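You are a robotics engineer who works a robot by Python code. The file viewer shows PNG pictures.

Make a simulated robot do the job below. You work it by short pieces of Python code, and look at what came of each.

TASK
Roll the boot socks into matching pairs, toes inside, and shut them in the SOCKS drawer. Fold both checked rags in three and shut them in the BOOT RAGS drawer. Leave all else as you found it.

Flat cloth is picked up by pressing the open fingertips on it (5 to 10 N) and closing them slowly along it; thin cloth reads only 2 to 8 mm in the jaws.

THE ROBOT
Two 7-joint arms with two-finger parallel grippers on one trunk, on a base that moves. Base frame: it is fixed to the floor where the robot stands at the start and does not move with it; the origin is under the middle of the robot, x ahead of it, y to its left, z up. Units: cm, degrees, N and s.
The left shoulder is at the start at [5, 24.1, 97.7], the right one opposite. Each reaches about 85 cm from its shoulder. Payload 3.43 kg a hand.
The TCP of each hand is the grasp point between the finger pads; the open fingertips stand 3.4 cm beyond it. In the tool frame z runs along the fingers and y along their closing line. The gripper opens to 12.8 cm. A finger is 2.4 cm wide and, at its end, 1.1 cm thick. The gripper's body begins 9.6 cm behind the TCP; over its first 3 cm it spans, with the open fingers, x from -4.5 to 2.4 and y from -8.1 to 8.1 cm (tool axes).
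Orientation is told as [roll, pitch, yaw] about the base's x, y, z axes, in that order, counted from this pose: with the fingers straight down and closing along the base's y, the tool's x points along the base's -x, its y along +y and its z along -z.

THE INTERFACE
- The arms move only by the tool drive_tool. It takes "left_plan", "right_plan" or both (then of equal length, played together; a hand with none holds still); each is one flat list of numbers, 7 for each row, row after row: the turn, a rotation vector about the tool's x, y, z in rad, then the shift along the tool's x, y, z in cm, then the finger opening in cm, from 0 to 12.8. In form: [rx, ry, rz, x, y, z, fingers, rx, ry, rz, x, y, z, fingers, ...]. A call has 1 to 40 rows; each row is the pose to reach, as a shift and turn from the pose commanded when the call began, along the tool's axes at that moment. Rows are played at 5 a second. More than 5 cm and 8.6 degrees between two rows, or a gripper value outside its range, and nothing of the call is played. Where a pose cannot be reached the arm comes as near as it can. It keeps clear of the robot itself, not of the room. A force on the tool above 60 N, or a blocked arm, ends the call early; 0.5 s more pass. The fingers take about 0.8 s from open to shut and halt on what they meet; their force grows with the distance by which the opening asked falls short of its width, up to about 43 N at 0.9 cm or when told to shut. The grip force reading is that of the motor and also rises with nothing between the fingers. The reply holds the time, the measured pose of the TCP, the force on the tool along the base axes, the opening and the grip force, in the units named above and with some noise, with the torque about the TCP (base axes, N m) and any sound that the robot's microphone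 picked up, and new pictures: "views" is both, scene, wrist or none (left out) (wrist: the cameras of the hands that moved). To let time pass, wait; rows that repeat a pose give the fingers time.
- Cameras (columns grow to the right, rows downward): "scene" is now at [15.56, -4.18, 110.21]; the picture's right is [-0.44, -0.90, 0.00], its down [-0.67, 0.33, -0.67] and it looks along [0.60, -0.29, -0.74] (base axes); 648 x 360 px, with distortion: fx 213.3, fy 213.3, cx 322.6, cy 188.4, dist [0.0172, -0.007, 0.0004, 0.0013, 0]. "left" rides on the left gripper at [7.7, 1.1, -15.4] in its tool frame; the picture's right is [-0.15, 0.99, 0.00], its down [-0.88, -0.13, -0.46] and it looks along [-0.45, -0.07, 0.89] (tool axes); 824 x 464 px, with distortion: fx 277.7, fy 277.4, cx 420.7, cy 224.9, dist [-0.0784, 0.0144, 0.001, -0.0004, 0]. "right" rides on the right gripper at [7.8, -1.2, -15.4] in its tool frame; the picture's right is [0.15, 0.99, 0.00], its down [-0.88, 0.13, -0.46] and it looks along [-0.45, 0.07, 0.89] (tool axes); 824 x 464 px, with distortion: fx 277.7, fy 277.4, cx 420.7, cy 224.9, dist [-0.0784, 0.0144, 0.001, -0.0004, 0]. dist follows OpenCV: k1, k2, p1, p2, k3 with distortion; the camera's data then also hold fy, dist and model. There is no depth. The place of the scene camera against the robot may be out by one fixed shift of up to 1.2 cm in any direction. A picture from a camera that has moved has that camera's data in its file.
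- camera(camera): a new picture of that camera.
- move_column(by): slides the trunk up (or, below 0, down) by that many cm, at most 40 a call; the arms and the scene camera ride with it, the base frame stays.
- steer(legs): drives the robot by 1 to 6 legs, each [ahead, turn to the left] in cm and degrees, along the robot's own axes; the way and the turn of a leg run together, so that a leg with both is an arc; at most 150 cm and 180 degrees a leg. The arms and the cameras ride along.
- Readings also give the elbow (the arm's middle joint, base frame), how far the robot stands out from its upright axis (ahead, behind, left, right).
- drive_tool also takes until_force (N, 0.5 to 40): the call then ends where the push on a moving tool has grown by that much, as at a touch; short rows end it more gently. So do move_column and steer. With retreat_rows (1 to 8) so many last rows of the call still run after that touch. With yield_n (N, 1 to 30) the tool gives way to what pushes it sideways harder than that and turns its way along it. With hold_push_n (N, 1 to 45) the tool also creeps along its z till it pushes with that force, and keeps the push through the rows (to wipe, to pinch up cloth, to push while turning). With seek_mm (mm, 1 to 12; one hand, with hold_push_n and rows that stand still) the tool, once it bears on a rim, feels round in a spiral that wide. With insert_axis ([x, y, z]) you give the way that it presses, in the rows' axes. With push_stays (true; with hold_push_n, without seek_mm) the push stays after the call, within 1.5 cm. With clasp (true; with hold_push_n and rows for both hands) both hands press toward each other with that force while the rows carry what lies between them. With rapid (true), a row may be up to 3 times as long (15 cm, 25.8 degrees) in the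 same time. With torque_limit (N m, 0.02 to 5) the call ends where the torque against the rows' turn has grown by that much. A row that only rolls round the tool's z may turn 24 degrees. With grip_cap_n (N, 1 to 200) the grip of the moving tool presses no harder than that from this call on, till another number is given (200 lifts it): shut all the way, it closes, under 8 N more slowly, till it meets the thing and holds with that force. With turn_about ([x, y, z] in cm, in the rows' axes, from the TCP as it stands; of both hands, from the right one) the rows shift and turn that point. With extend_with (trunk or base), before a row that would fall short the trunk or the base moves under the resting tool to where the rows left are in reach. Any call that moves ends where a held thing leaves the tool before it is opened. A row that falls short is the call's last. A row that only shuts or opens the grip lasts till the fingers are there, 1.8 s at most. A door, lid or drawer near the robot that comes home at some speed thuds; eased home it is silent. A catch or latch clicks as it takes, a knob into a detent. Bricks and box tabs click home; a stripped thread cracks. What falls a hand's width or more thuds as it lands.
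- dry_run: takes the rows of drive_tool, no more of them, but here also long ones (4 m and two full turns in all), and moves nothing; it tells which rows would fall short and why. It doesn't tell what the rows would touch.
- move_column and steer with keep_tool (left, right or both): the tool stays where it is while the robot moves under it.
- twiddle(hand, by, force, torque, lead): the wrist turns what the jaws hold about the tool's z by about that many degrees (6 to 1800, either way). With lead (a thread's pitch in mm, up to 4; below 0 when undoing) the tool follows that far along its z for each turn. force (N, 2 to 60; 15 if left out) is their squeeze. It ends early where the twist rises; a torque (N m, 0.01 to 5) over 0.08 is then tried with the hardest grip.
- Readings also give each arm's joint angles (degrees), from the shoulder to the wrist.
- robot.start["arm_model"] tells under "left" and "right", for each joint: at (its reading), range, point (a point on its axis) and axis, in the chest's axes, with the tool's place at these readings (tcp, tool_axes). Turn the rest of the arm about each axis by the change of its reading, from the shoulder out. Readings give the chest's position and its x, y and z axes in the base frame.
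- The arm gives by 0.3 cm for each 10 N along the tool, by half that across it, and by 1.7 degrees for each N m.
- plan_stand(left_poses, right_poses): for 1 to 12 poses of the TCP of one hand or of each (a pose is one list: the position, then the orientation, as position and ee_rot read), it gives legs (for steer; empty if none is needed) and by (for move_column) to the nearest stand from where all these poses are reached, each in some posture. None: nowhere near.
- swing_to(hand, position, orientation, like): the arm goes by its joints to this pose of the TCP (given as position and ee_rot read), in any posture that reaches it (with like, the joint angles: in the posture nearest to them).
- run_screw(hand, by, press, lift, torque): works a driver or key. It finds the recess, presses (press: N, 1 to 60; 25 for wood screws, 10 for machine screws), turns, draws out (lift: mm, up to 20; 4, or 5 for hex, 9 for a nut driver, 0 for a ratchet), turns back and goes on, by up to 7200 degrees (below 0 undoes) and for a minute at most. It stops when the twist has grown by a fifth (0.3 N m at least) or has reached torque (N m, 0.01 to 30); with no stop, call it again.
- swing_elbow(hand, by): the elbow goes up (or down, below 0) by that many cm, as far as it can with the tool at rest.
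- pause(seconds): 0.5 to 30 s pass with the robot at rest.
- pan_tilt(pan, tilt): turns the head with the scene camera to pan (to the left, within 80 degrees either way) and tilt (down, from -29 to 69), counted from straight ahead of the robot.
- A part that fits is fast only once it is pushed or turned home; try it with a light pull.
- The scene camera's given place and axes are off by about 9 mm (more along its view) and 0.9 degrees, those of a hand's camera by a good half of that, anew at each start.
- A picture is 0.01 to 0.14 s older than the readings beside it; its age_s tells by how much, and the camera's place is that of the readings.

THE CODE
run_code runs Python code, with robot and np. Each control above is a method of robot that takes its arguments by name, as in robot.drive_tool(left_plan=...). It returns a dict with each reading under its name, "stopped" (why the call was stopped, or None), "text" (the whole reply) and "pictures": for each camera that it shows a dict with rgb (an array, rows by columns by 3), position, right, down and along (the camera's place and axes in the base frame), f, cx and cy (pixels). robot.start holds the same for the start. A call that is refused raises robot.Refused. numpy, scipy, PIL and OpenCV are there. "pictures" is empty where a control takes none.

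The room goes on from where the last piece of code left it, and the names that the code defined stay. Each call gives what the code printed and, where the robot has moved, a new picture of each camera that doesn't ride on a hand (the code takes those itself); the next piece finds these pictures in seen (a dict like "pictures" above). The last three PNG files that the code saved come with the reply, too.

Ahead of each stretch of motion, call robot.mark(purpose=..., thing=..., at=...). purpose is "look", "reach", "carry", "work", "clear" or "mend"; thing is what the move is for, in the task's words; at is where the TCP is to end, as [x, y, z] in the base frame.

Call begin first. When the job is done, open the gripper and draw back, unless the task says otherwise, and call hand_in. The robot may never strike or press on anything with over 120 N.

Request:
begin()

```text
The code runs in /workdir/runs/start0.
clock: 0.0
left_position: [43.73, -5.06, 87.95]
left_ee_rot: [0.0, 0.0, 0.0]
left_contact_force: [0.0, 0.0, 0.0]
left_wrist_torque: [0.0, 0.0, 0.0]
left_grip_width: 12.8
left_grasp_force: 0.0
left_joint angles: [107.9, 2.1, -87.7, 76.3, 106.8, -97.0, 75.7]
left_elbow: [34.5, 23.2, 107.3]
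right_position: [32.87, -38.73, 89.02]
right_ee_rot: [0.0, 0.1, 0.0]
right_contact_force: [0.0, 0.0, 0.0]
right_wrist_torque: [0.0, 0.0, 0.0]
right_grip_width: 12.8
right_grasp_force: 0.1
right_joint angles: [2.9, 112.4, 13.6, 118.0, 117.5, -93.2, 30.9]
right_elbow: [6.3, -52.6, 110.1]
trunk travel left (down, up): [-14.8, 25.3]
robot x, y, heading: [0.13, -0.17, 0.2]
stands out: [48.0, 28.0, 30.0, 60.0]
chest position: [0.0, 0.0, 97.71]
chest axes: [[1.0, 0.0, 0.0], [0.0, 1.0, 0.0], [0.0, 0.0, 1.0]]
head pan, tilt: [-26.0, 48.1]
at 0 s; pictures: scene
```

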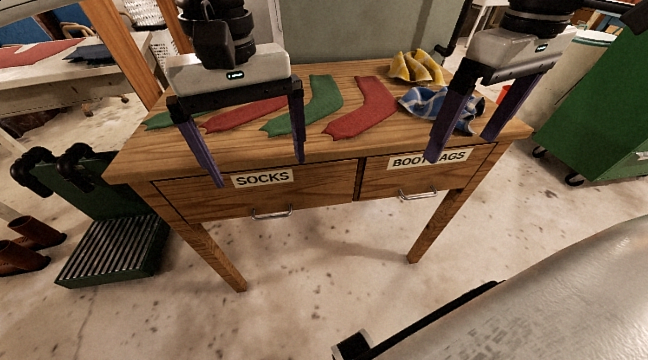

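```python
from PIL import Image
import cv2, json
print(robot.start.keys())
print(robot.start['arm_model'])
def save(p,name,s=2):
    im=Image.fromarray(p['rgb'])
    im=im.resize((im.width*s,im.height*s),Image.LANCZOS); im.save(name)
P={}
for c in ['scene','left','right']:
    r=robot.camera(camera=c)
    p=r['pictures'][c]; P[c]=p
    print({k:v for k,v in p.items() if k!='rgb'})
    save(p,c+'0.png',3 if c=='scene' else 2)
print(r['text'])
```

```text
dict_keys(['stopped', 'text', 'clock', 'left_position', 'left_ee_rot', 'left_contact_force', 'left_wrist_torque', 'left_grip_width', 'left_grasp_force', 'left_joint angles', 'left_elbow', 'right_position', 'right_ee_rot', 'right_contact_force', 'right_wrist_torque', 'right_grip_width', 'right_grasp_force', 'right_joint angles', 'right_elbow', 'trunk travel left (down, up)', 'robot x, y, heading', 'stands out', 'chest position', 'chest axes', 'head pan, tilt', 'pictures', 'arm_model'])
{'left': {'at': [107.92, 2.05, -87.66, 76.3, 106.82, -97.01, 75.66], 'range': [[-66.0, 170.0], [-23.0, 147.0], [-147.0, 147.0], [2.0, 144.0], [-164.0, 164.0], [-115.0, 115.0], [-172.0, 172.0]], 'point': [[5.0, 17.68, 0.0], [5.0, 24.12, 0.0], [13.84, 24.45, 2.86], [34.52, 23.23, 9.63], [38.72, 14.54, 11.37], [43.74, -5.08, 13.84], [43.74, -5.07, 8.34]], 'axis': [[0.0, -1.0, 0.0], [-0.3076, 0.0, 0.9515], [-0.9509, -0.0358, -0.3074], [0.3087, -0.0408, -0.9503], [-0.2461, 0.9616, -0.1213], [-0.9688, -0.2479, 0.0004], [0.0006, -0.0006, 1.0]], 'slides': [False, False, False, False, False, False, False], 'tcp': [43.73, -5.06, -9.76], 'tool_axes': [[-1.0, -0.0003, 0.0006], [-0.0003, 1.0, 0.0006], [-0.0006, 0.0006, -1.0]]}, 'right': {'at': [2.86, 112.44, 13.59, 118.04, 117.53, -93.2, 30.91], 'range': [[-66.0, 170.0], [-23.0, 147.0], [-147.0, 147.0],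 [2.0, 144.0], [-164.0, 164.0], [-115.0, 115.0], [-172.0, 172.0]], 'point': [[5.0, -17.67, 0.0], [5.0, -24.11, 0.0], [4.82, -32.71, 3.55], [6.33, -52.59, 12.35], [15.42, -49.21, 13.8], [32.89, -38.73, 14.92], [32.88, -38.73, 9.42]], 'axis': [[0.0, -1.0, 0.0], [-0.9988, 0.0, -0.0498], [-0.019, -0.9243, 0.3812], [-0.2794, 0.371, 0.8856], [0.8563, 0.5136, 0.055], [0.5144, -0.8575, -0.0004], [-0.0009, 0.0, -1.0]], 'slides': [False, False, False, False, False, False, False], 'tcp': [32.87, -38.73, -8.68], 'tool_axes': [[-1.0, -0.0009, 0.0009], [-0.0009, 1.0, 0.0], [-0.0009, 0.0, -1.0]]}}
{'position': array([ 15.56,  -4.18, 110.21]), 'right': array([-0.4386, -0.8987,  0.    ]), 'down': array([-0.6687,  0.3264, -0.6681]), 'along': array([ 0.6004, -0.293 , -0.7441]), 'f': 213.3, 'cx': 322.6, 'cy': 188.4, 'fy': 213.3, 'dist': array([ 0.0172, -0.007 ,  0.0004,  0.0013,  0.    ]), 'model': 'radial', 'age_s': 0.031}
{'position': array([ 36.03,  -3.97, 103.38]), 'right': array([0.1456, 0.9894, 0.0014]), 'down': array([ 0.8814, -0.1304,  0.4539]), 'along': array([ 0.4493, -0.0647, -0.891 ]), 'f': 277.7, 'cx': 420.7, 'cy': 224.9, 'fy': 277.4, 'dist': array([-0.0784,  0.0144,  0.001 , -0.0004,  0.    ]), 'model': 'radial', 'age_s': 0.038}
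{'position': array([ 25.09, -39.82, 104.39]), 'right': array([-0.1479,  0.989 ,  0.0013]), 'down': array([0.8812, 0.1312, 0.4541]), 'along': array([ 0.449 ,  0.0683, -0.8909]), 'f': 277.7, 'cx': 420.7, 'cy': 224.9, 'fy': 277.4, 'dist': array([-0.0784,  0.0144,  0.001 , -0.0004,  0.    ]), 'model': 'radial', 'age_s': 0.027}
taken
at 0 s; pictures: scene0.png, left0.png, right0.png
```

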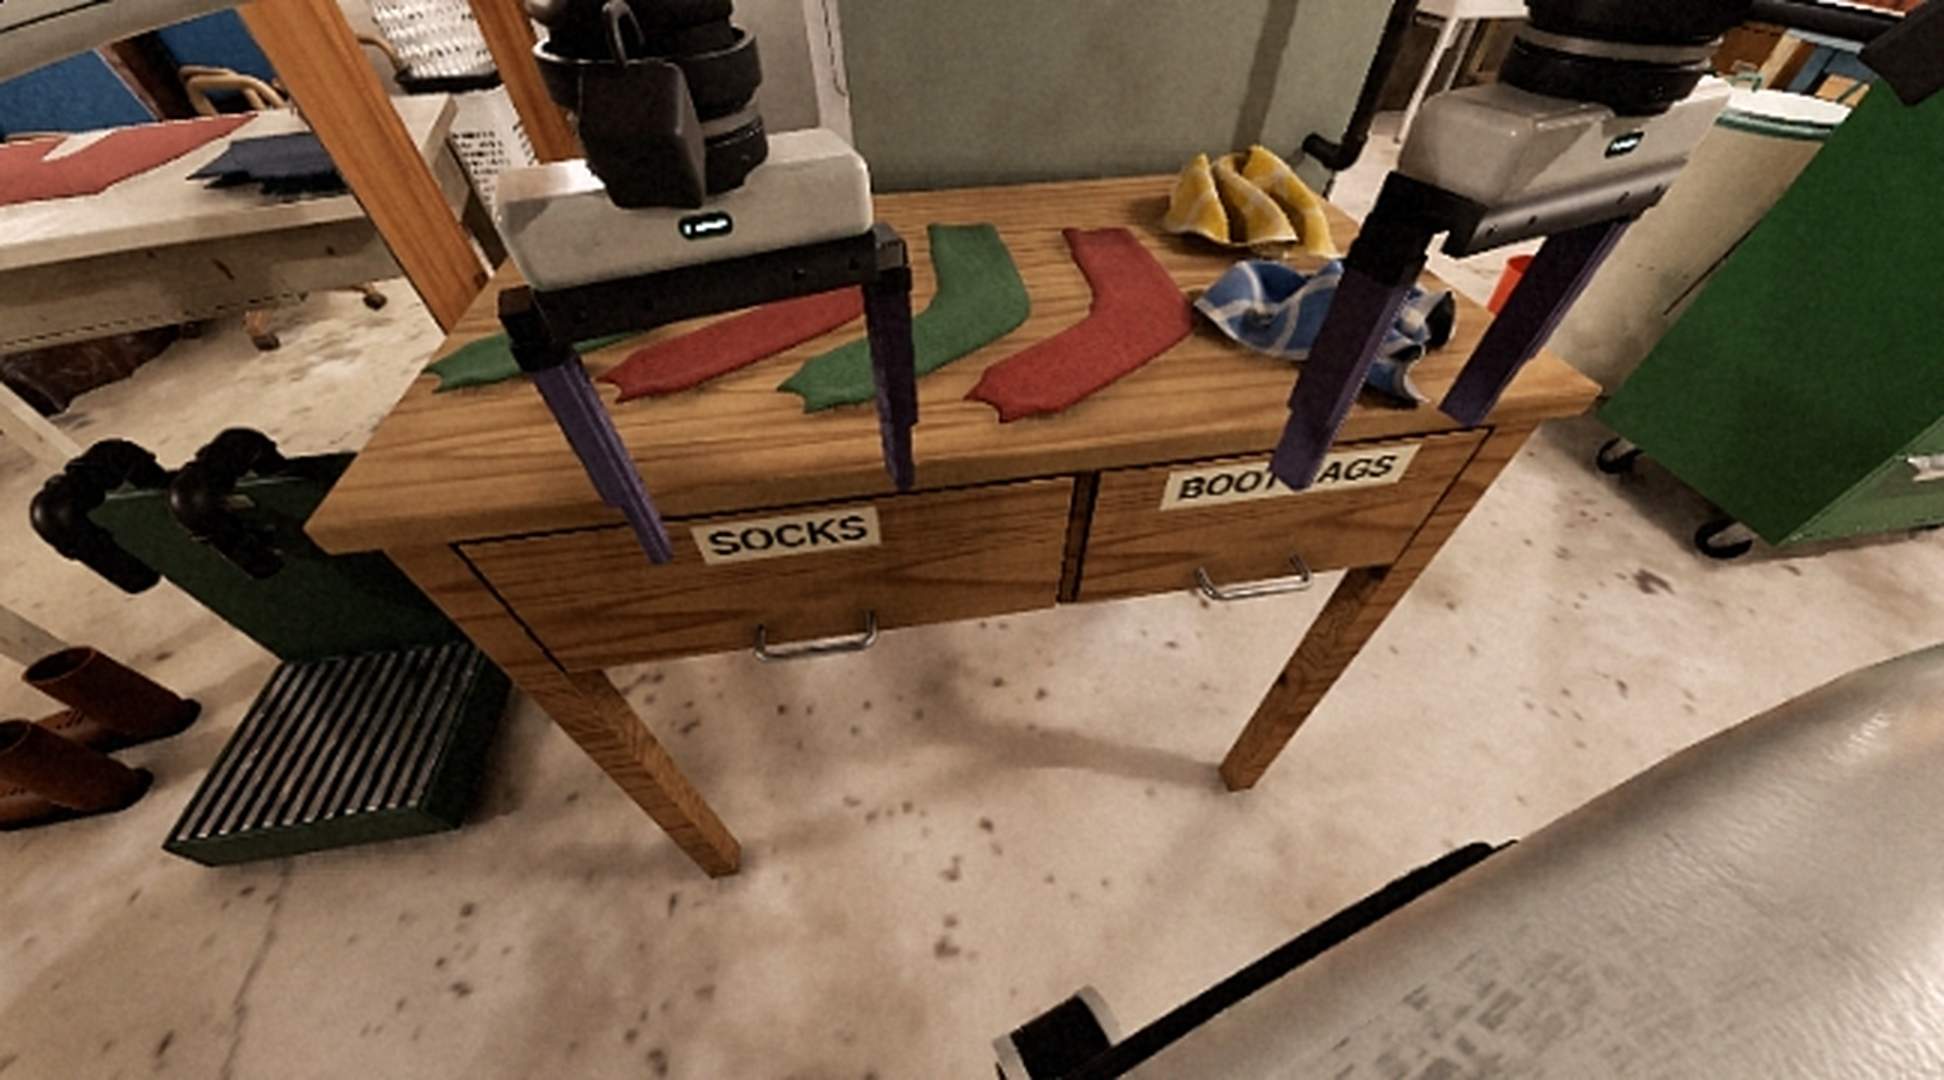

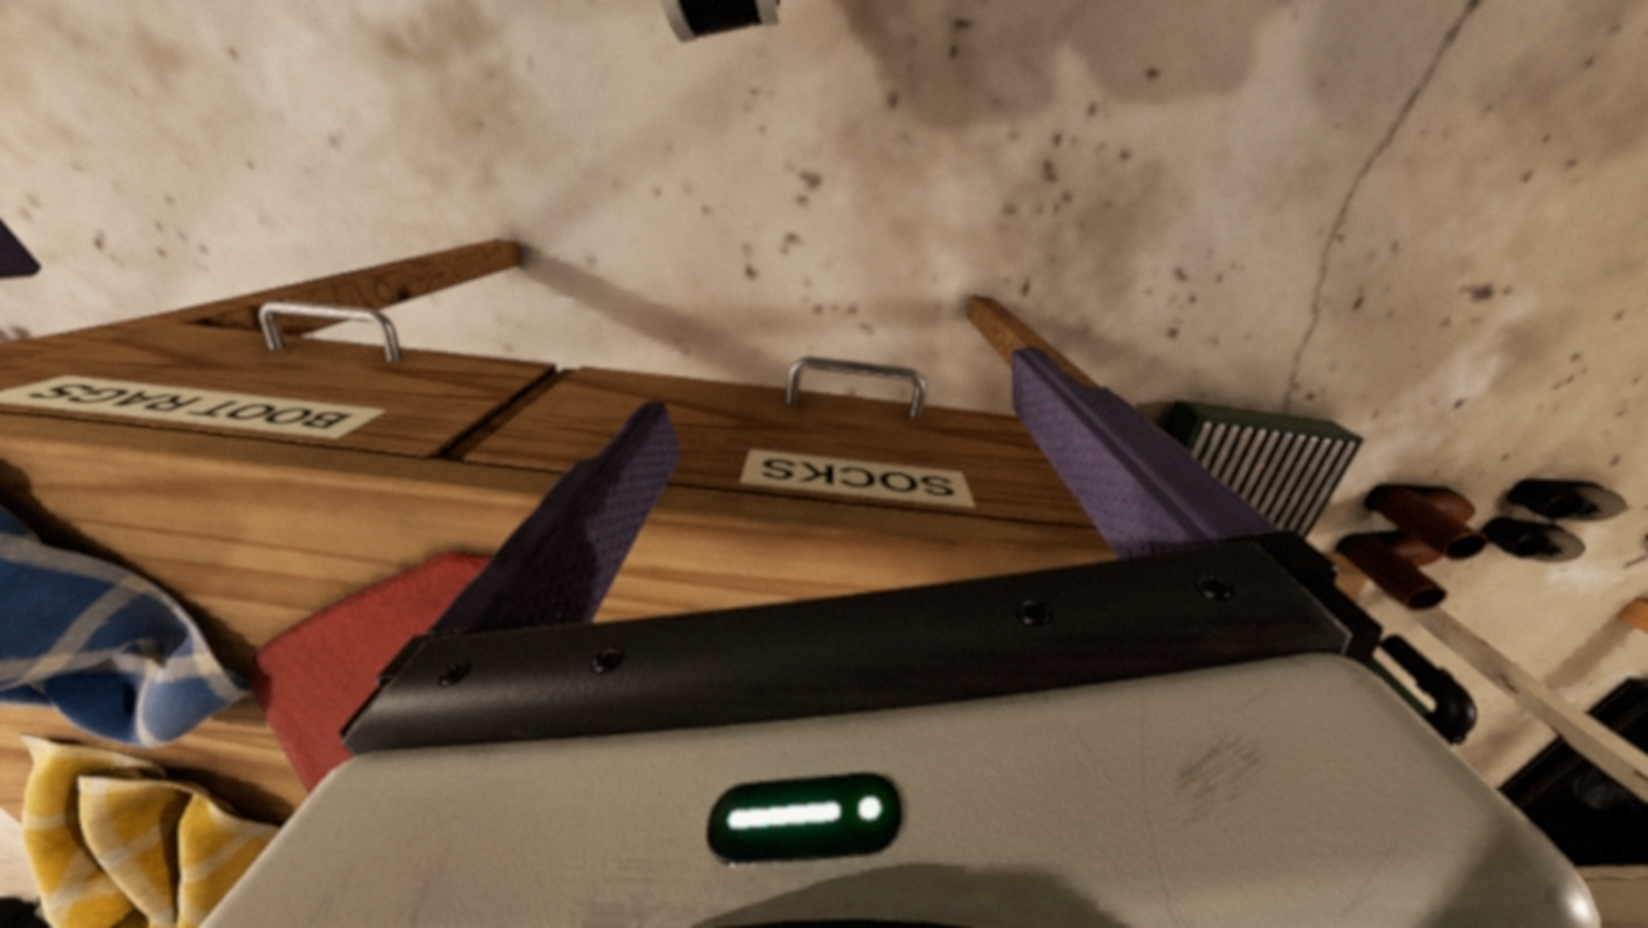

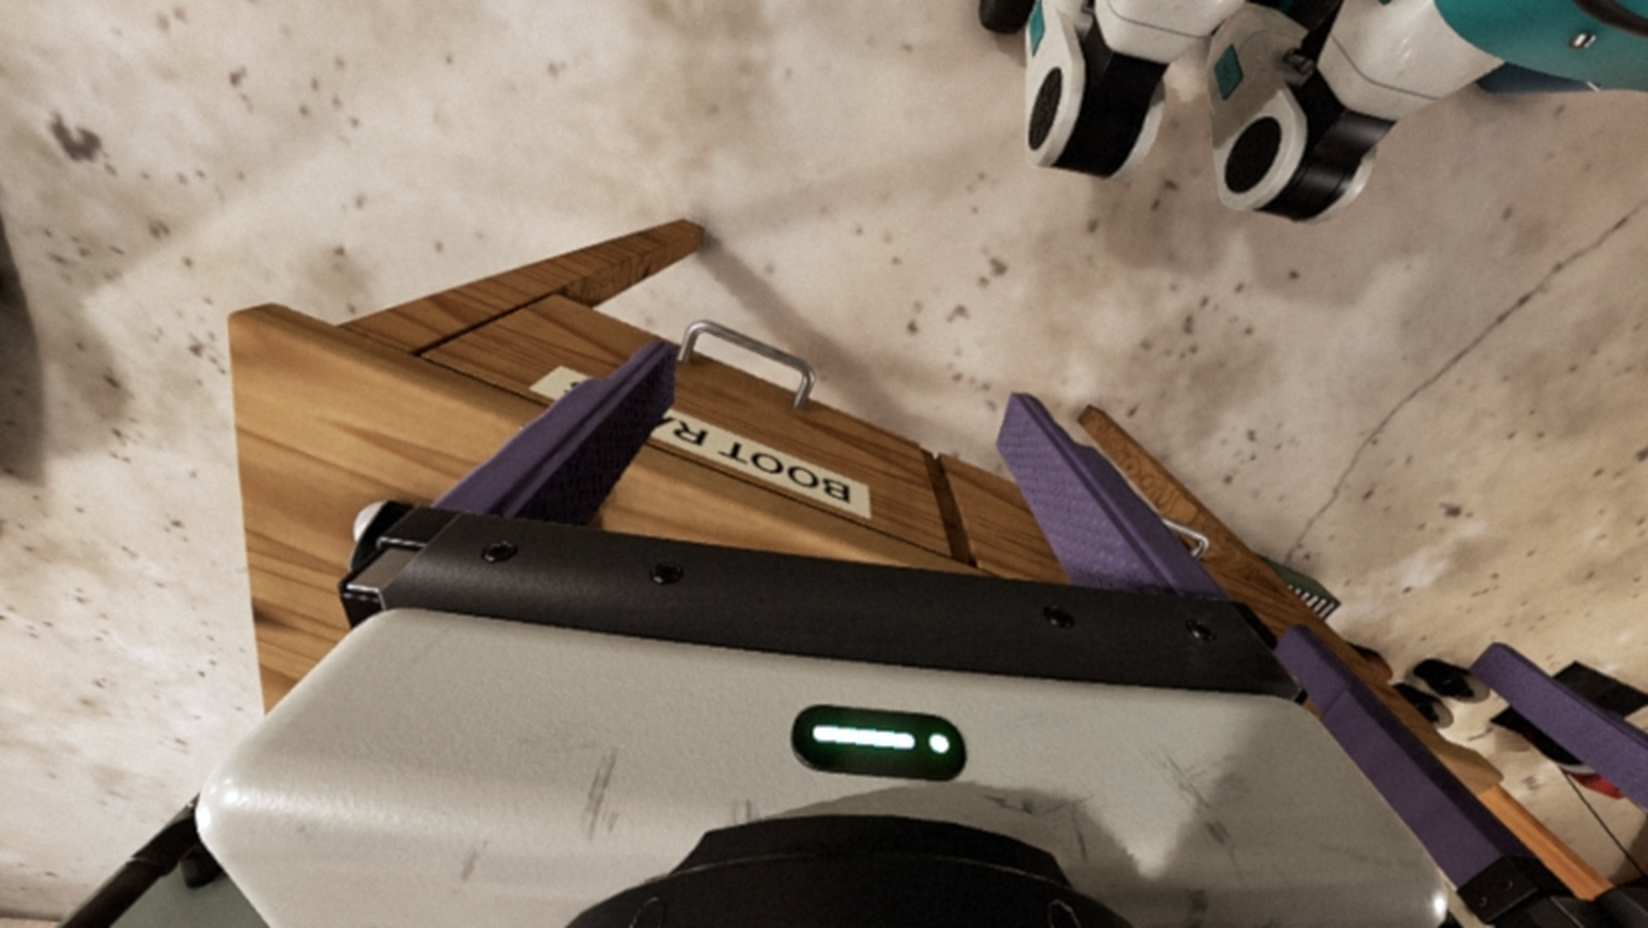

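```python
def Kof(p): return np.array([[p['f'],0,p['cx']],[0,p.get('fy',p['f']),p['cy']],[0,0,1.]])
def ray(p,u,v):
    xy=cv2.undistortPointsIter(np.array([[[u,v]]],float),Kof(p),np.array(p['dist'],float),None,None,(cv2.TERM_CRITERIA_COUNT|cv2.TERM_CRITERIA_EPS,100,1e-9))[0,0]
    d=xy[0]*np.array(p['right'])+xy[1]*np.array(p['down'])+np.array(p['along'])
    return np.array(p['position'],float),d/np.linalg.norm(d)
def onz(p,u,v,z):
    o,d=ray(p,u,v); return o+d*(z-o[2])/d[2]
def proj(p,X):
    X=np.atleast_2d(X)-np.array(p['position'])
    c=np.stack([X@p['right'],X@p['down'],X@p['along']],1)
    uv,_=cv2.projectPoints(c.reshape(-1,1,3),np.zeros(3),np.zeros(3),Kof(p),np.array(p['dist'],float))
    return uv.reshape(-1,2)
def tri(obs):
    A=np.zeros((3,3));b=np.zeros(3);R=[]
    for p,u,v in obs:
        o,d=ray(p,u,v);M=np.eye(3)-np.outer(d,d);A+=M;b+=M@o;R.append((o,M))
    X=np.linalg.solve(A,b)
    return X.round(2),[round(float(np.linalg.norm(M@(X-o))),2) for o,M in R]
S=lambda u,v:(P['scene'],(u+.5)/3-.5,(v+.5)/3-.5)
L=lambda u,v:(P['left'],(u+.5)/2-.5,(v+.5)/2-.5)
Rr=lambda u,v:(P['right'],(u+.5)/2-.5,(v+.5)/2-.5)
print('table FR top',tri([S(1601,387),Rr(230,317)]))
print('rag handle R base',tri([S(1296,560),L(276,347),Rr(684,358)]))
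print('rag handle L base',tri([S(1201,572),L(393,359),Rr(800,405)]))
print('rag handle R corner',tri([S(1308,582),L(265,309),Rr(697,325)]))
print('rag handle L corner',tri([S(1213,597),L(384,318),Rr(810,367)]))
print('sock handle R base',tri([S(870,616),L(793,402)]))
print('sock handle L base',tri([S(761,628),L(916,415)]))
print('sock handle R corner',tri([S(871,643),L(797,363)]))
print('sock handle L corner',tri([S(760,656),L(921,377)]))
print('drawer gap top',tri([S(1085,473),L(450,458)]))
print('drawer gap bottom',tri([S(1068,602),L(560,368),Rr(932,455)]))
print('label BR top left',tri([S(1172,473),L(341,438),Rr(871,518)]))
print('label BR bot left',tri([S(1162,510),L(384,409),Rr(868,487)]))
print('leg R foot',tri([S(1240,790),L(515,245),Rr(695,222)]))
print('leg L foot',tri([S(725,876),L(972,298),Rr(1088,407)]))
print('red heel',tri([S(1193,320),L(254,665)]))
```

```text
table FR top (array([ 32.66, -63.06,  84.07]), [0.33, 0.33])
rag handle R base (array([ 39.83, -50.19,  63.79]), [1.06, 0.89, 0.49])
rag handle L base (array([ 42.47, -40.88,  63.84]), [1.07, 0.93, 0.49])
rag handle R corner (array([ 37.08, -49.19,  63.86]), [0.91, 0.76, 0.41])
rag handle L corner (array([ 39.53, -40.39,  63.34]), [0.92, 0.81, 0.55])
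sock handle R base (array([ 51.28, -10.79,  63.96]), [0.86, 0.86])
sock handle L base (array([52.45, -1.74, 66.45]), [0.82, 0.82])
sock handle R corner (array([48.09, -9.82, 64.48]), [0.82, 0.82])
sock handle L corner (array([49.6 , -1.06, 66.52]), [0.74, 0.74])
drawer gap top (array([ 47.31, -29.49,  76.2 ]), [0.93, 0.93])
drawer gap bottom (array([ 46.15, -28.9 ,  61.77]), [0.84, 0.74, 0.3])
label BR top left (array([ 44.29, -35.43,  76.22]), [1.13, 0.93, 0.63])
label BR bot left (array([ 44.14, -35.43,  72.46]), [1.03, 0.86, 0.48])
leg R foot (array([ 36.82, -64.62,   1.07]), [1.89, 1.65, 0.69])
leg L foot (array([60.35, 16.66,  1.11]), [0.7, 0.28, 0.49])
red heel (array([ 59.9 , -50.12,  78.61]), [0.8, 0.8])
at 0 s; pictures: none, as the robot has not moved
```

```python
from scipy.spatial.transform import Rotation as Rot
from PIL import ImageDraw
R0=np.array([[-1,0,0],[0,1,0],[0,0,-1.]])
def Rof(e): return Rot.from_euler('xyz',e,degrees=True).as_matrix()@R0
def eof(R): return Rot.from_matrix(R@R0.T).as_euler('xyz',degrees=True)
def crop(p,box,s,name=None,marks=None,grid=10):
    im=Image.fromarray(p['rgb']).crop(box); im=im.resize((im.width*s,im.height*s),Image.BICUBIC)
    d=ImageDraw.Draw(im)
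    if grid:
        for u in range((box[0]//grid+1)*grid,box[2],grid):
            x=(u-box[0]+.5)*s; d.line([x,0,x,6],fill=(255,255,0)); d.text((x-8,8),str(u),fill=(255,255,0))
        for v in range((box[1]//grid+1)*grid,box[3],grid):
            y=(v-box[1]+.5)*s; d.line([0,y,6,y],fill=(255,255,0)); d.text((8,y-5),str(v),fill=(255,255,0))
    if marks is not None:
        for u,v in marks:
            x=(u-box[0]+.5)*s;y=(v-box[1]+.5)*s; d.ellipse([x-2,y-2,x+2,y+2],fill=(0,255,255))
    if name: im.save(name)
    return im
def tips(st,h):
    T=np.array(st[h+'_position']);R=Rof(st[h+'_ee_rot']);w=st[h+'_grip_width']/2
    return np.array([T+R@np.array([x,s*(w+t),3.4]) for s in(-1,1) for x in(-1.2,1.2) for t in (0,1.1)])
st=robot.start
m=proj(P['scene'],np.vstack([tips(st,'left'),tips(st,'right')]))
crop(P['scene'],(180,100,520,210),6,'a.png',m,20)
crop(P['left'],(280,150,580,260),6,'b.png',proj(P['left'],tips(st,'left')),20)
crop(P['right'],(280,150,580,260),6,'c.png',proj(P['right'],tips(st,'right')),20)
```

```text
at 0 s; pictures: b.png, c.png
```

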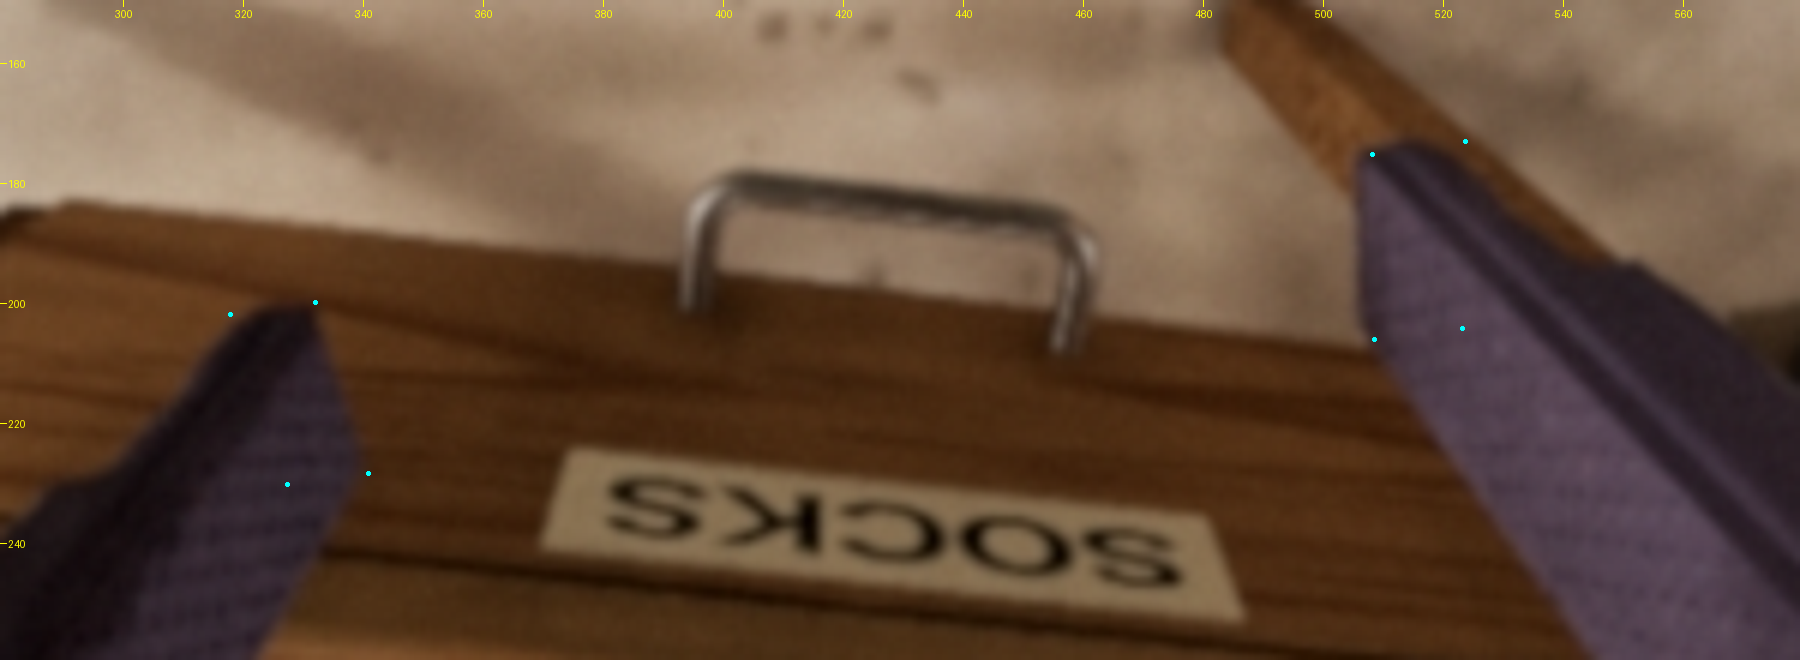

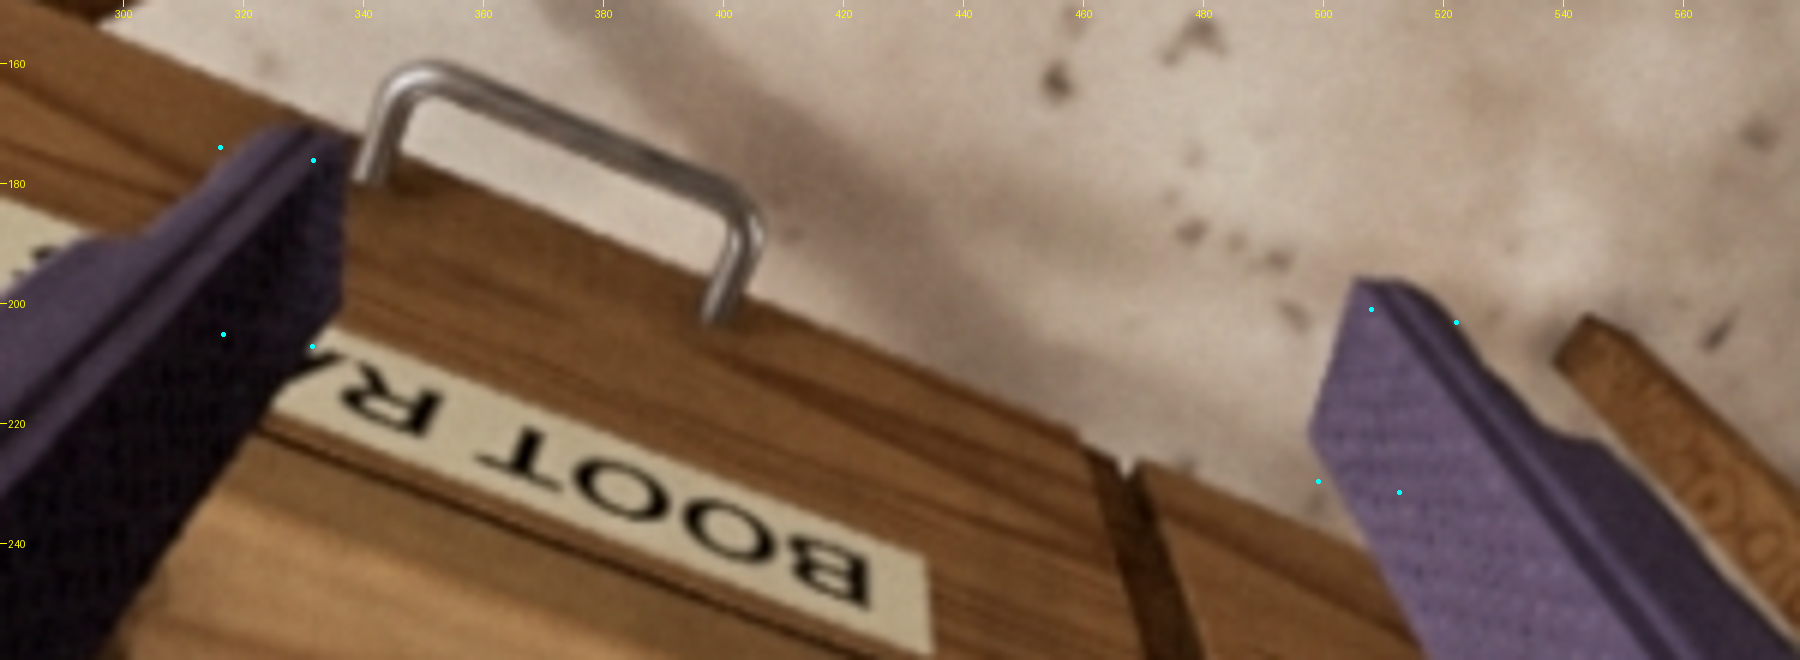

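View /workdir/runs/start0/a.png

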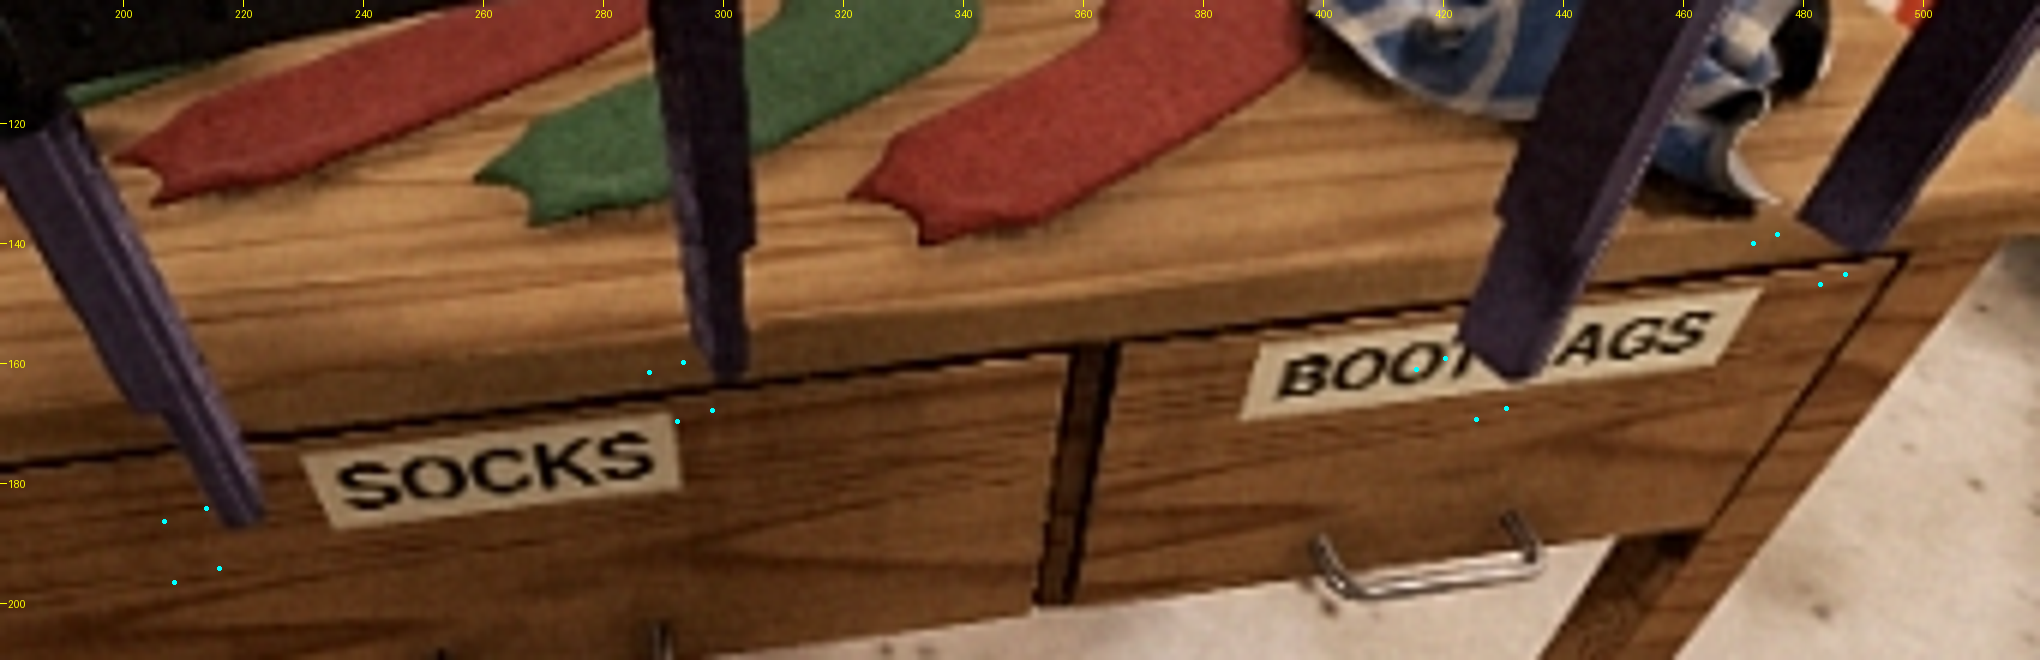

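```python
from scipy.optimize import least_squares
CAL={c:np.zeros(6) for c in('scene','left','right')}
def fix(p,c,q=None):
    q=CAL[c] if q is None else q
    B=np.stack([p['right'],p['down'],p['along']],1).astype(float)
    u,s,vt=np.linalg.svd(B);B=u@vt
    B2=B@Rot.from_rotvec(np.radians(q[3:])).as_matrix()
    o=dict(p);o['position']=np.array(p['position'])+B@q[:3];o['right'],o['down'],o['along']=B2.T
    return o
def tp(st,h,x,y,z=3.4): return np.array(st[h+'_position'])+Rof(st[h+'_ee_rot'])@np.array([x,y,z])
hw=1.13
known=[('left',P['left'],tp(st,'left',hw,-6.4),(331.5,199.5)),('left',P['left'],tp(st,'left',-hw,-6.4),(340,227)),
('left',P['left'],tp(st,'left',hw,6.4),(506,174.5)),('left',P['left'],tp(st,'left',-hw,6.4),(506.5,204.5)),
('right',P['right'],tp(st,'right',hw,-6.4),(337.5,172)),('right',P['right'],tp(st,'right',-hw,-6.4),(336,201)),
('right',P['right'],tp(st,'right',hw,6.4),(505.5,196)),('right',P['right'],tp(st,'right',-hw,6.4),(497.5,222)),
('scene',P['scene'],tp(st,'left',hw,6.4),(223.5,186)),('scene',P['scene'],tp(st,'left',hw,-6.4),(298.5,163)),('scene',P['scene'],tp(st,'left',-hw,-6.4),(295,156)),
('scene',P['scene'],tp(st,'right',hw,6.4),(436,162)),('scene',P['scene'],tp(st,'right',hw,-6.4),(489,141.5)),('scene',P['scene'],tp(st,'right',-hw,-6.4),(479,135.5))]
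def S(u,v):return('scene',P['scene'],(u+.5)/3-.5,(v+.5)/3-.5)
def L(u,v):return('left',P['left'],(u+.5)/2-.5,(v+.5)/2-.5)
def Rr(u,v):return('right',P['right'],(u+.5)/2-.5,(v+.5)/2-.5)
ties={'FR':[S(1601,387),Rr(230,317)],
'rRb':[S(1294,558),L(276,347),Rr(682,358)],'rLb':[S(1200,571),L(393,359),Rr(798,405)],
'rRc':[S(1308,582),L(265,309),Rr(697,325)],'rLc':[S(1213,597),L(384,318),Rr(810,367)],
'sRb':[S(870,614),L(790,402)],'sLb':[S(761,627),L(915,415)],'sRc':[S(871,643),L(797,363)],'sLc':[S(760,656),L(921,377)],
'lab1':[S(1171,472),L(341,438),Rr(871,518)],'lab2':[S(1161,510),L(384,409),Rr(868,487)],
'slab1':[S(691,527),L(975,507)],'slab2':[S(706,565),L(963,471)],'slab3':[S(881,545),L(749,449)],'slab4':[S(878,506),L(740,483)],
'lab3':[S(1420,444),L(0,405)][:1]+[],'lab4':[S(1398,483),L(50,375),Rr(558,367)],
'dtR':[S(1494,427),Rr(418,355)],
'heel':[S(1193,320),L(254,665)],
'spot':[S(1650,580),Rr(75,138)],'spot2':[S(945,950),L(810,180),Rr(996,268)][1:],
}
ties={k:v for k,v in ties.items() if len(v)>1}
def bundle(known,ties,verbose=True):
    names=list(ties);cams=['scene','left','right']
    X0=np.array([tri([(fix(p,c),u,v) for c,p,u,v in ties[n]])[0] for n in names])
    sig=np.array([.9,.9,1.1,.6,.6,.6]+[.3,.3,.4,.4,.4,.4]*2)
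    def f(x):
        q={c:x[6*i:6*i+6] for i,c in enumerate(cams)};X=x[18:].reshape(-1,3);r=[x[:18]/sig]
        for c,p,Xk,uv in known: r.append((proj(fix(p,c,q[c]),Xk)[0]-uv)/0.8)
        for i,n in enumerate(names):
            for c,p,u,v in ties[n]: r.append((proj(fix(p,c,q[c]),X[i])[0]-(u,v))/0.8)
        return np.concatenate(r)
    s=least_squares(f,np.r_[np.concatenate([CAL[c] for c in cams]),X0.ravel()],loss='soft_l1')
    for i,c in enumerate(cams): CAL[c]=s.x[6*i:6*i+6]
    X=dict(zip(names,s.x[18:].reshape(-1,3)))
    if verbose:
        print({c:CAL[c].round(2) for c in cams}); print(np.round(s.fun[18:],1))
        for n in names: print(n,X[n].round(1))
    return X
X=bundle(known,ties)
```

```text
{'scene': array([-0.45,  1.01, -0.35, -0.16, -0.88, -0.62]), 'left': array([ 0.13,  0.05, -0.15, -0.12, -0.09,  0.33]), 'right': array([-0.1 ,  0.49, -0.86, -0.05, -0.  ,  0.16])}
[ 0.1  0.9  0.1 -0.1  0.   0.3  0.1 -1.  -0.9  0.6  0.5 -0.4  0.1  0.
  0.3  0.2  0.5 -0.2  0.3  0.2 -0.8 -0.3  0.6 -0.1  0.7  0.9 -0.1  0.5
 -0.4 -0.4 -0.  -0.2  0.1 -0.   0.1 -0.3 -0.1  0.3 -0.8 -0.4 -0.1 -0.5
 -0.3  0.1  0.2 -0.4  0.2 -0.2 -0.   0.1  0.1  0.2  0.  -0.7 -0.2  1.
  0.6 -0.3  0.3 -0.1 -0.1  0.  -0.1  0.   0.  -0.   0.  -0.  -0.1  0.
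 -0.   0.  -1.2  1.  -0.4 -0.1 -0.2  0.3 -0.6 -0.1 -0.2  0.5  0.1 -0.8
 -0.4  0.  -0.2 -0.  -0.1  0.  -0.  -0.   0.4 -0.3  0.2 -0.1 -0.7  0.4
 -0.3  0.1  0.9 -2.1  0.2  0.2  0.3 -0.5 -0.3 -0.3 -0.  -0.2 -0.2  1.2
 -0.2  0.3  0.1  0.1  0.   0.1 -0.1  0.5  0.2 -0.5]
FR [ 34.8 -68.5  80.3]
rRb [ 40.4 -50.5  62.7]
rLb [ 43.  -40.9  62.8]
rRc [ 37.4 -49.4  62.9]
rLc [ 39.9 -40.3  62.4]
sRb [ 52.  -10.4  62.1]
sLb [54.5 -0.6 62.6]
sRc [49.  -9.2 62. ]
sLc [51.3  0.1 62.7]
lab1 [ 44.8 -35.1  75.6]
lab2 [ 44.6 -35.1  71.8]
slab1 [55.1  1.3 75.7]
slab2 [54.9  1.4 71.6]
slab3 [ 51.3 -12.2  71.4]
slab4 [ 51.5 -12.2  75.4]
lab4 [ 38.4 -55.9  72.5]
dtR [ 36.8 -61.4  77.3]
heel [ 57.6 -46.   80.2]
spot [  34.9 -169.4    6. ]
spot2 [36.6 -9.1  0.2]
at 0 s; pictures: none, as the robot has not moved
```

```python
ZT=80.2
ps=fix(P['scene'],'scene')
for n,(u,v) in {'FL':(304,527),'FR':(1601,387),'BR':(1300,171),'back1':(880,196),'back2':(1170,176),'left1':(512,258)}.items():
    print(n,onz(ps,(u+.5)/3-.5,(v+.5)/3-.5,ZT).round(1))
TH=np.radians(-15.8)
EU=np.array([np.cos(TH),np.sin(TH),0]);EV=np.array([-np.sin(TH),np.cos(TH),0]);EZ=np.array([0,0,1.])
FL=onz(ps,101,175.3,ZT);FR=onz(ps,533.3,128.7,ZT)
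O=(FL+FR)/2;O[2]=0
print(O,np.linalg.norm(FL-FR),np.degrees(np.arctan2(*(FL-FR)[:2])))
def W(u,v,z): return O+u*EU+v*EV+z*EZ
def T(X): X=np.array(X,float)-O; return np.array([X@EU,X@EV,X[2]])
def ortho(p,name=None,ur=(-5,55),vr=(-52,52),s=16,z=None,marks=None,grid=5):
    z=ZT if z is None else z
    H=int((ur[1]-ur[0])*s);Wd=int((vr[1]-vr[0])*s)
    uu=ur[1]-(np.arange(H)+.5)/s;vv=vr[1]-(np.arange(Wd)+.5)/s
    U,V=np.meshgrid(uu,vv,indexing='ij')
    X=O+U[...,None]*EU+V[...,None]*EV+z*EZ-p['position']
    zc=X@p['along'];x=X@p['right']/zc;y=X@p['down']/zc
    k1,k2,p1,p2,k3=p['dist'];r2=x*x+y*y;g=1+k1*r2+k2*r2*r2
    mx=p['f']*(x*g+2*p1*x*y+p2*(r2+2*x*x))+p['cx'];my=p.get('fy',p['f'])*(y*g+p1*(r2+2*y*y)+2*p2*x*y)+p['cy']
    bad=(zc<=0)|(r2>4.5);mx[bad]=-10
    a=cv2.remap(p['rgb'],mx.astype('f4'),my.astype('f4'),cv2.INTER_CUBIC)
    im=Image.fromarray(a);d=ImageDraw.Draw(im)
    if grid:
        for u in range(int(np.ceil(ur[0]/grid))*grid,int(ur[1])+1,grid):
            d.text((2,(ur[1]-u)*s-5),str(u),fill=(255,255,0))
            for v in range(int(np.ceil(vr[0]/grid))*grid,int(vr[1])+1,grid):
                x,y=(vr[1]-v)*s,(ur[1]-u)*s;d.line([x-2,y,x+2,y],fill=(255,255,255));d.line([x,y-2,x,y+2],fill=(255,255,255))
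        for v in range(int(np.ceil(vr[0]/grid))*grid,int(vr[1])+1,grid): d.text(((vr[1]-v)*s-6,2),str(v),fill=(255,255,0))
    if marks is not None:
        for m in marks:
            x,y=(vr[1]-m[1])*s,(ur[1]-m[0])*s;d.ellipse([x-3,y-3,x+3,y+3],fill=(0,255,255))
    if name: im.save(name)
    return im if name else a
ortho(ps,'o.png')
print('robot',T([0,0,0]))
for n in X: print(n,T(X[n]).round(1))
```

```text
FL [60.6 23.6 80.2]
FR [ 34.8 -68.7  80.2]
BR [ 84.6 -84.8  80.2]
back1 [101.  -30.8  80.2]
back2 [ 90.8 -68.2  80.2]
left1 [100.6  11.6  80.2]
[ 47.6837068 -22.5471315   0.       ] 95.83861695456831 15.609455810508548
robot [-52.02125922   8.71192417   0.        ]
FR [  0.1 -47.7  80.3]
rRb [  0.6 -28.9  62.7]
rLb [  0.5 -18.9  62.8]
rRc [ -2.6 -28.6  62.9]
rLc [ -2.7 -19.2  62.4]
sRb [ 0.9 12.9 62.1]
sLb [ 0.6 23.  62.6]
sRc [-2.4 13.2 62. ]
sLc [-2.7 22.8 62.7]
lab1 [  0.6 -12.8  75.6]
lab2 [  0.5 -12.9  71.8]
slab1 [ 0.6 25.  75.7]
slab2 [ 0.4 25.1 71.6]
slab3 [ 0.6 11.  71.4]
slab4 [ 0.8 11.  75.4]
lab4 [  0.2 -34.6  72.5]
dtR [  0.1 -40.3  77.3]
heel [ 15.9 -19.9  80.2]
spot [  27.7 -144.8    6. ]
spot2 [-14.3   9.9   0.2]
at 0 s; pictures: o.png
```

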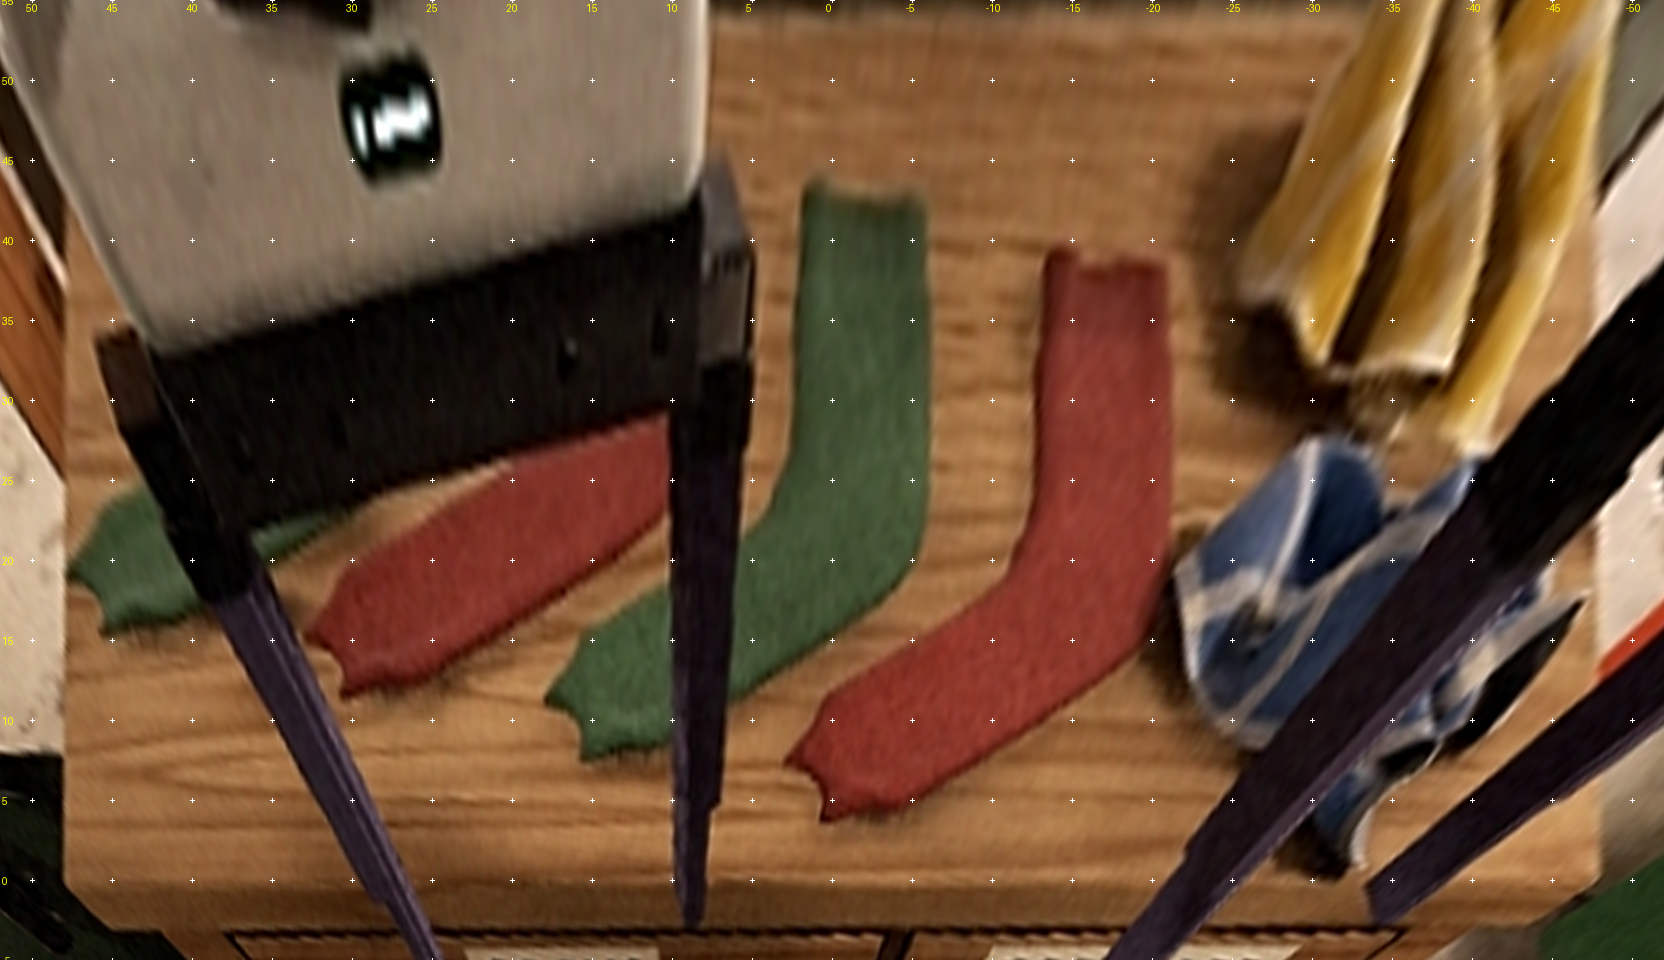

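```python
pr=fix(P['right'],'right');pl=fix(P['left'],'left')
for uv in[(1090,178),(1300,220),(1000,30)]:
    print(uv,[onz(pr,uv[0]/2,uv[1]/2,z).round(1) for z in(5,10,20)])
print([onz(pl,720/2,35/2,z).round(1) for z in(5,10,20)])
print([onz(ps,1090/3,990/3,z).round(1) for z in(5,10,20)])
crop(P['right'],(440,0,824,160),5,'a.png',grid=20)
def pose(u,v,z,rpy=(0,0,0)):
    R=Rot.from_euler('z',TH).as_matrix()@Rof(rpy)
    return list(np.round(W(u,v,z),2))+list(np.round(eof(R),2))
r=robot.plan_stand(left_poses=[pose(18,42,83.6),pose(10,12,83.6),pose(45,25,83.6)],right_poses=[pose(45,25,83.6),pose(36,-17,83.6)])
print(r['text'])
r=robot.plan_stand(left_poses=[pose(18,42,83.6),pose(10,12,83.6)],right_poses=[pose(40,10,83.6),pose(36,-17,83.6)])
print(r['text'])
```

```text
(1090, 178) [array([19.3,  1.5,  5. ]), array([19.6, -0.6, 10. ]), array([20.1, -4.7, 20. ])]
(1300, 220) [array([18.7, 41.6,  5. ]), array([19.1, 37.5, 10. ]), array([19.7, 29.4, 20. ])]
(1000, 30) [array([  1.3, -18.8,   5. ]), array([  2.5, -19.8,  10. ]), array([  4.9, -21.9,  20. ])]
[array([ 14.3, -18.5,   5. ]), array([ 15.4, -17.8,  10. ]), array([ 17.6, -16.3,  20. ])]
[array([ 22. , -24.6,   5. ]), array([ 21.7, -23.6,  10. ]), array([ 21. , -21.6,  20. ])]
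legs: None
by: None
legs: [[0.0, -14.0], [30.92, 0.0], [0.0, 29.0]]
by: 0.0
at 0 s; pictures: scene, a.png
```

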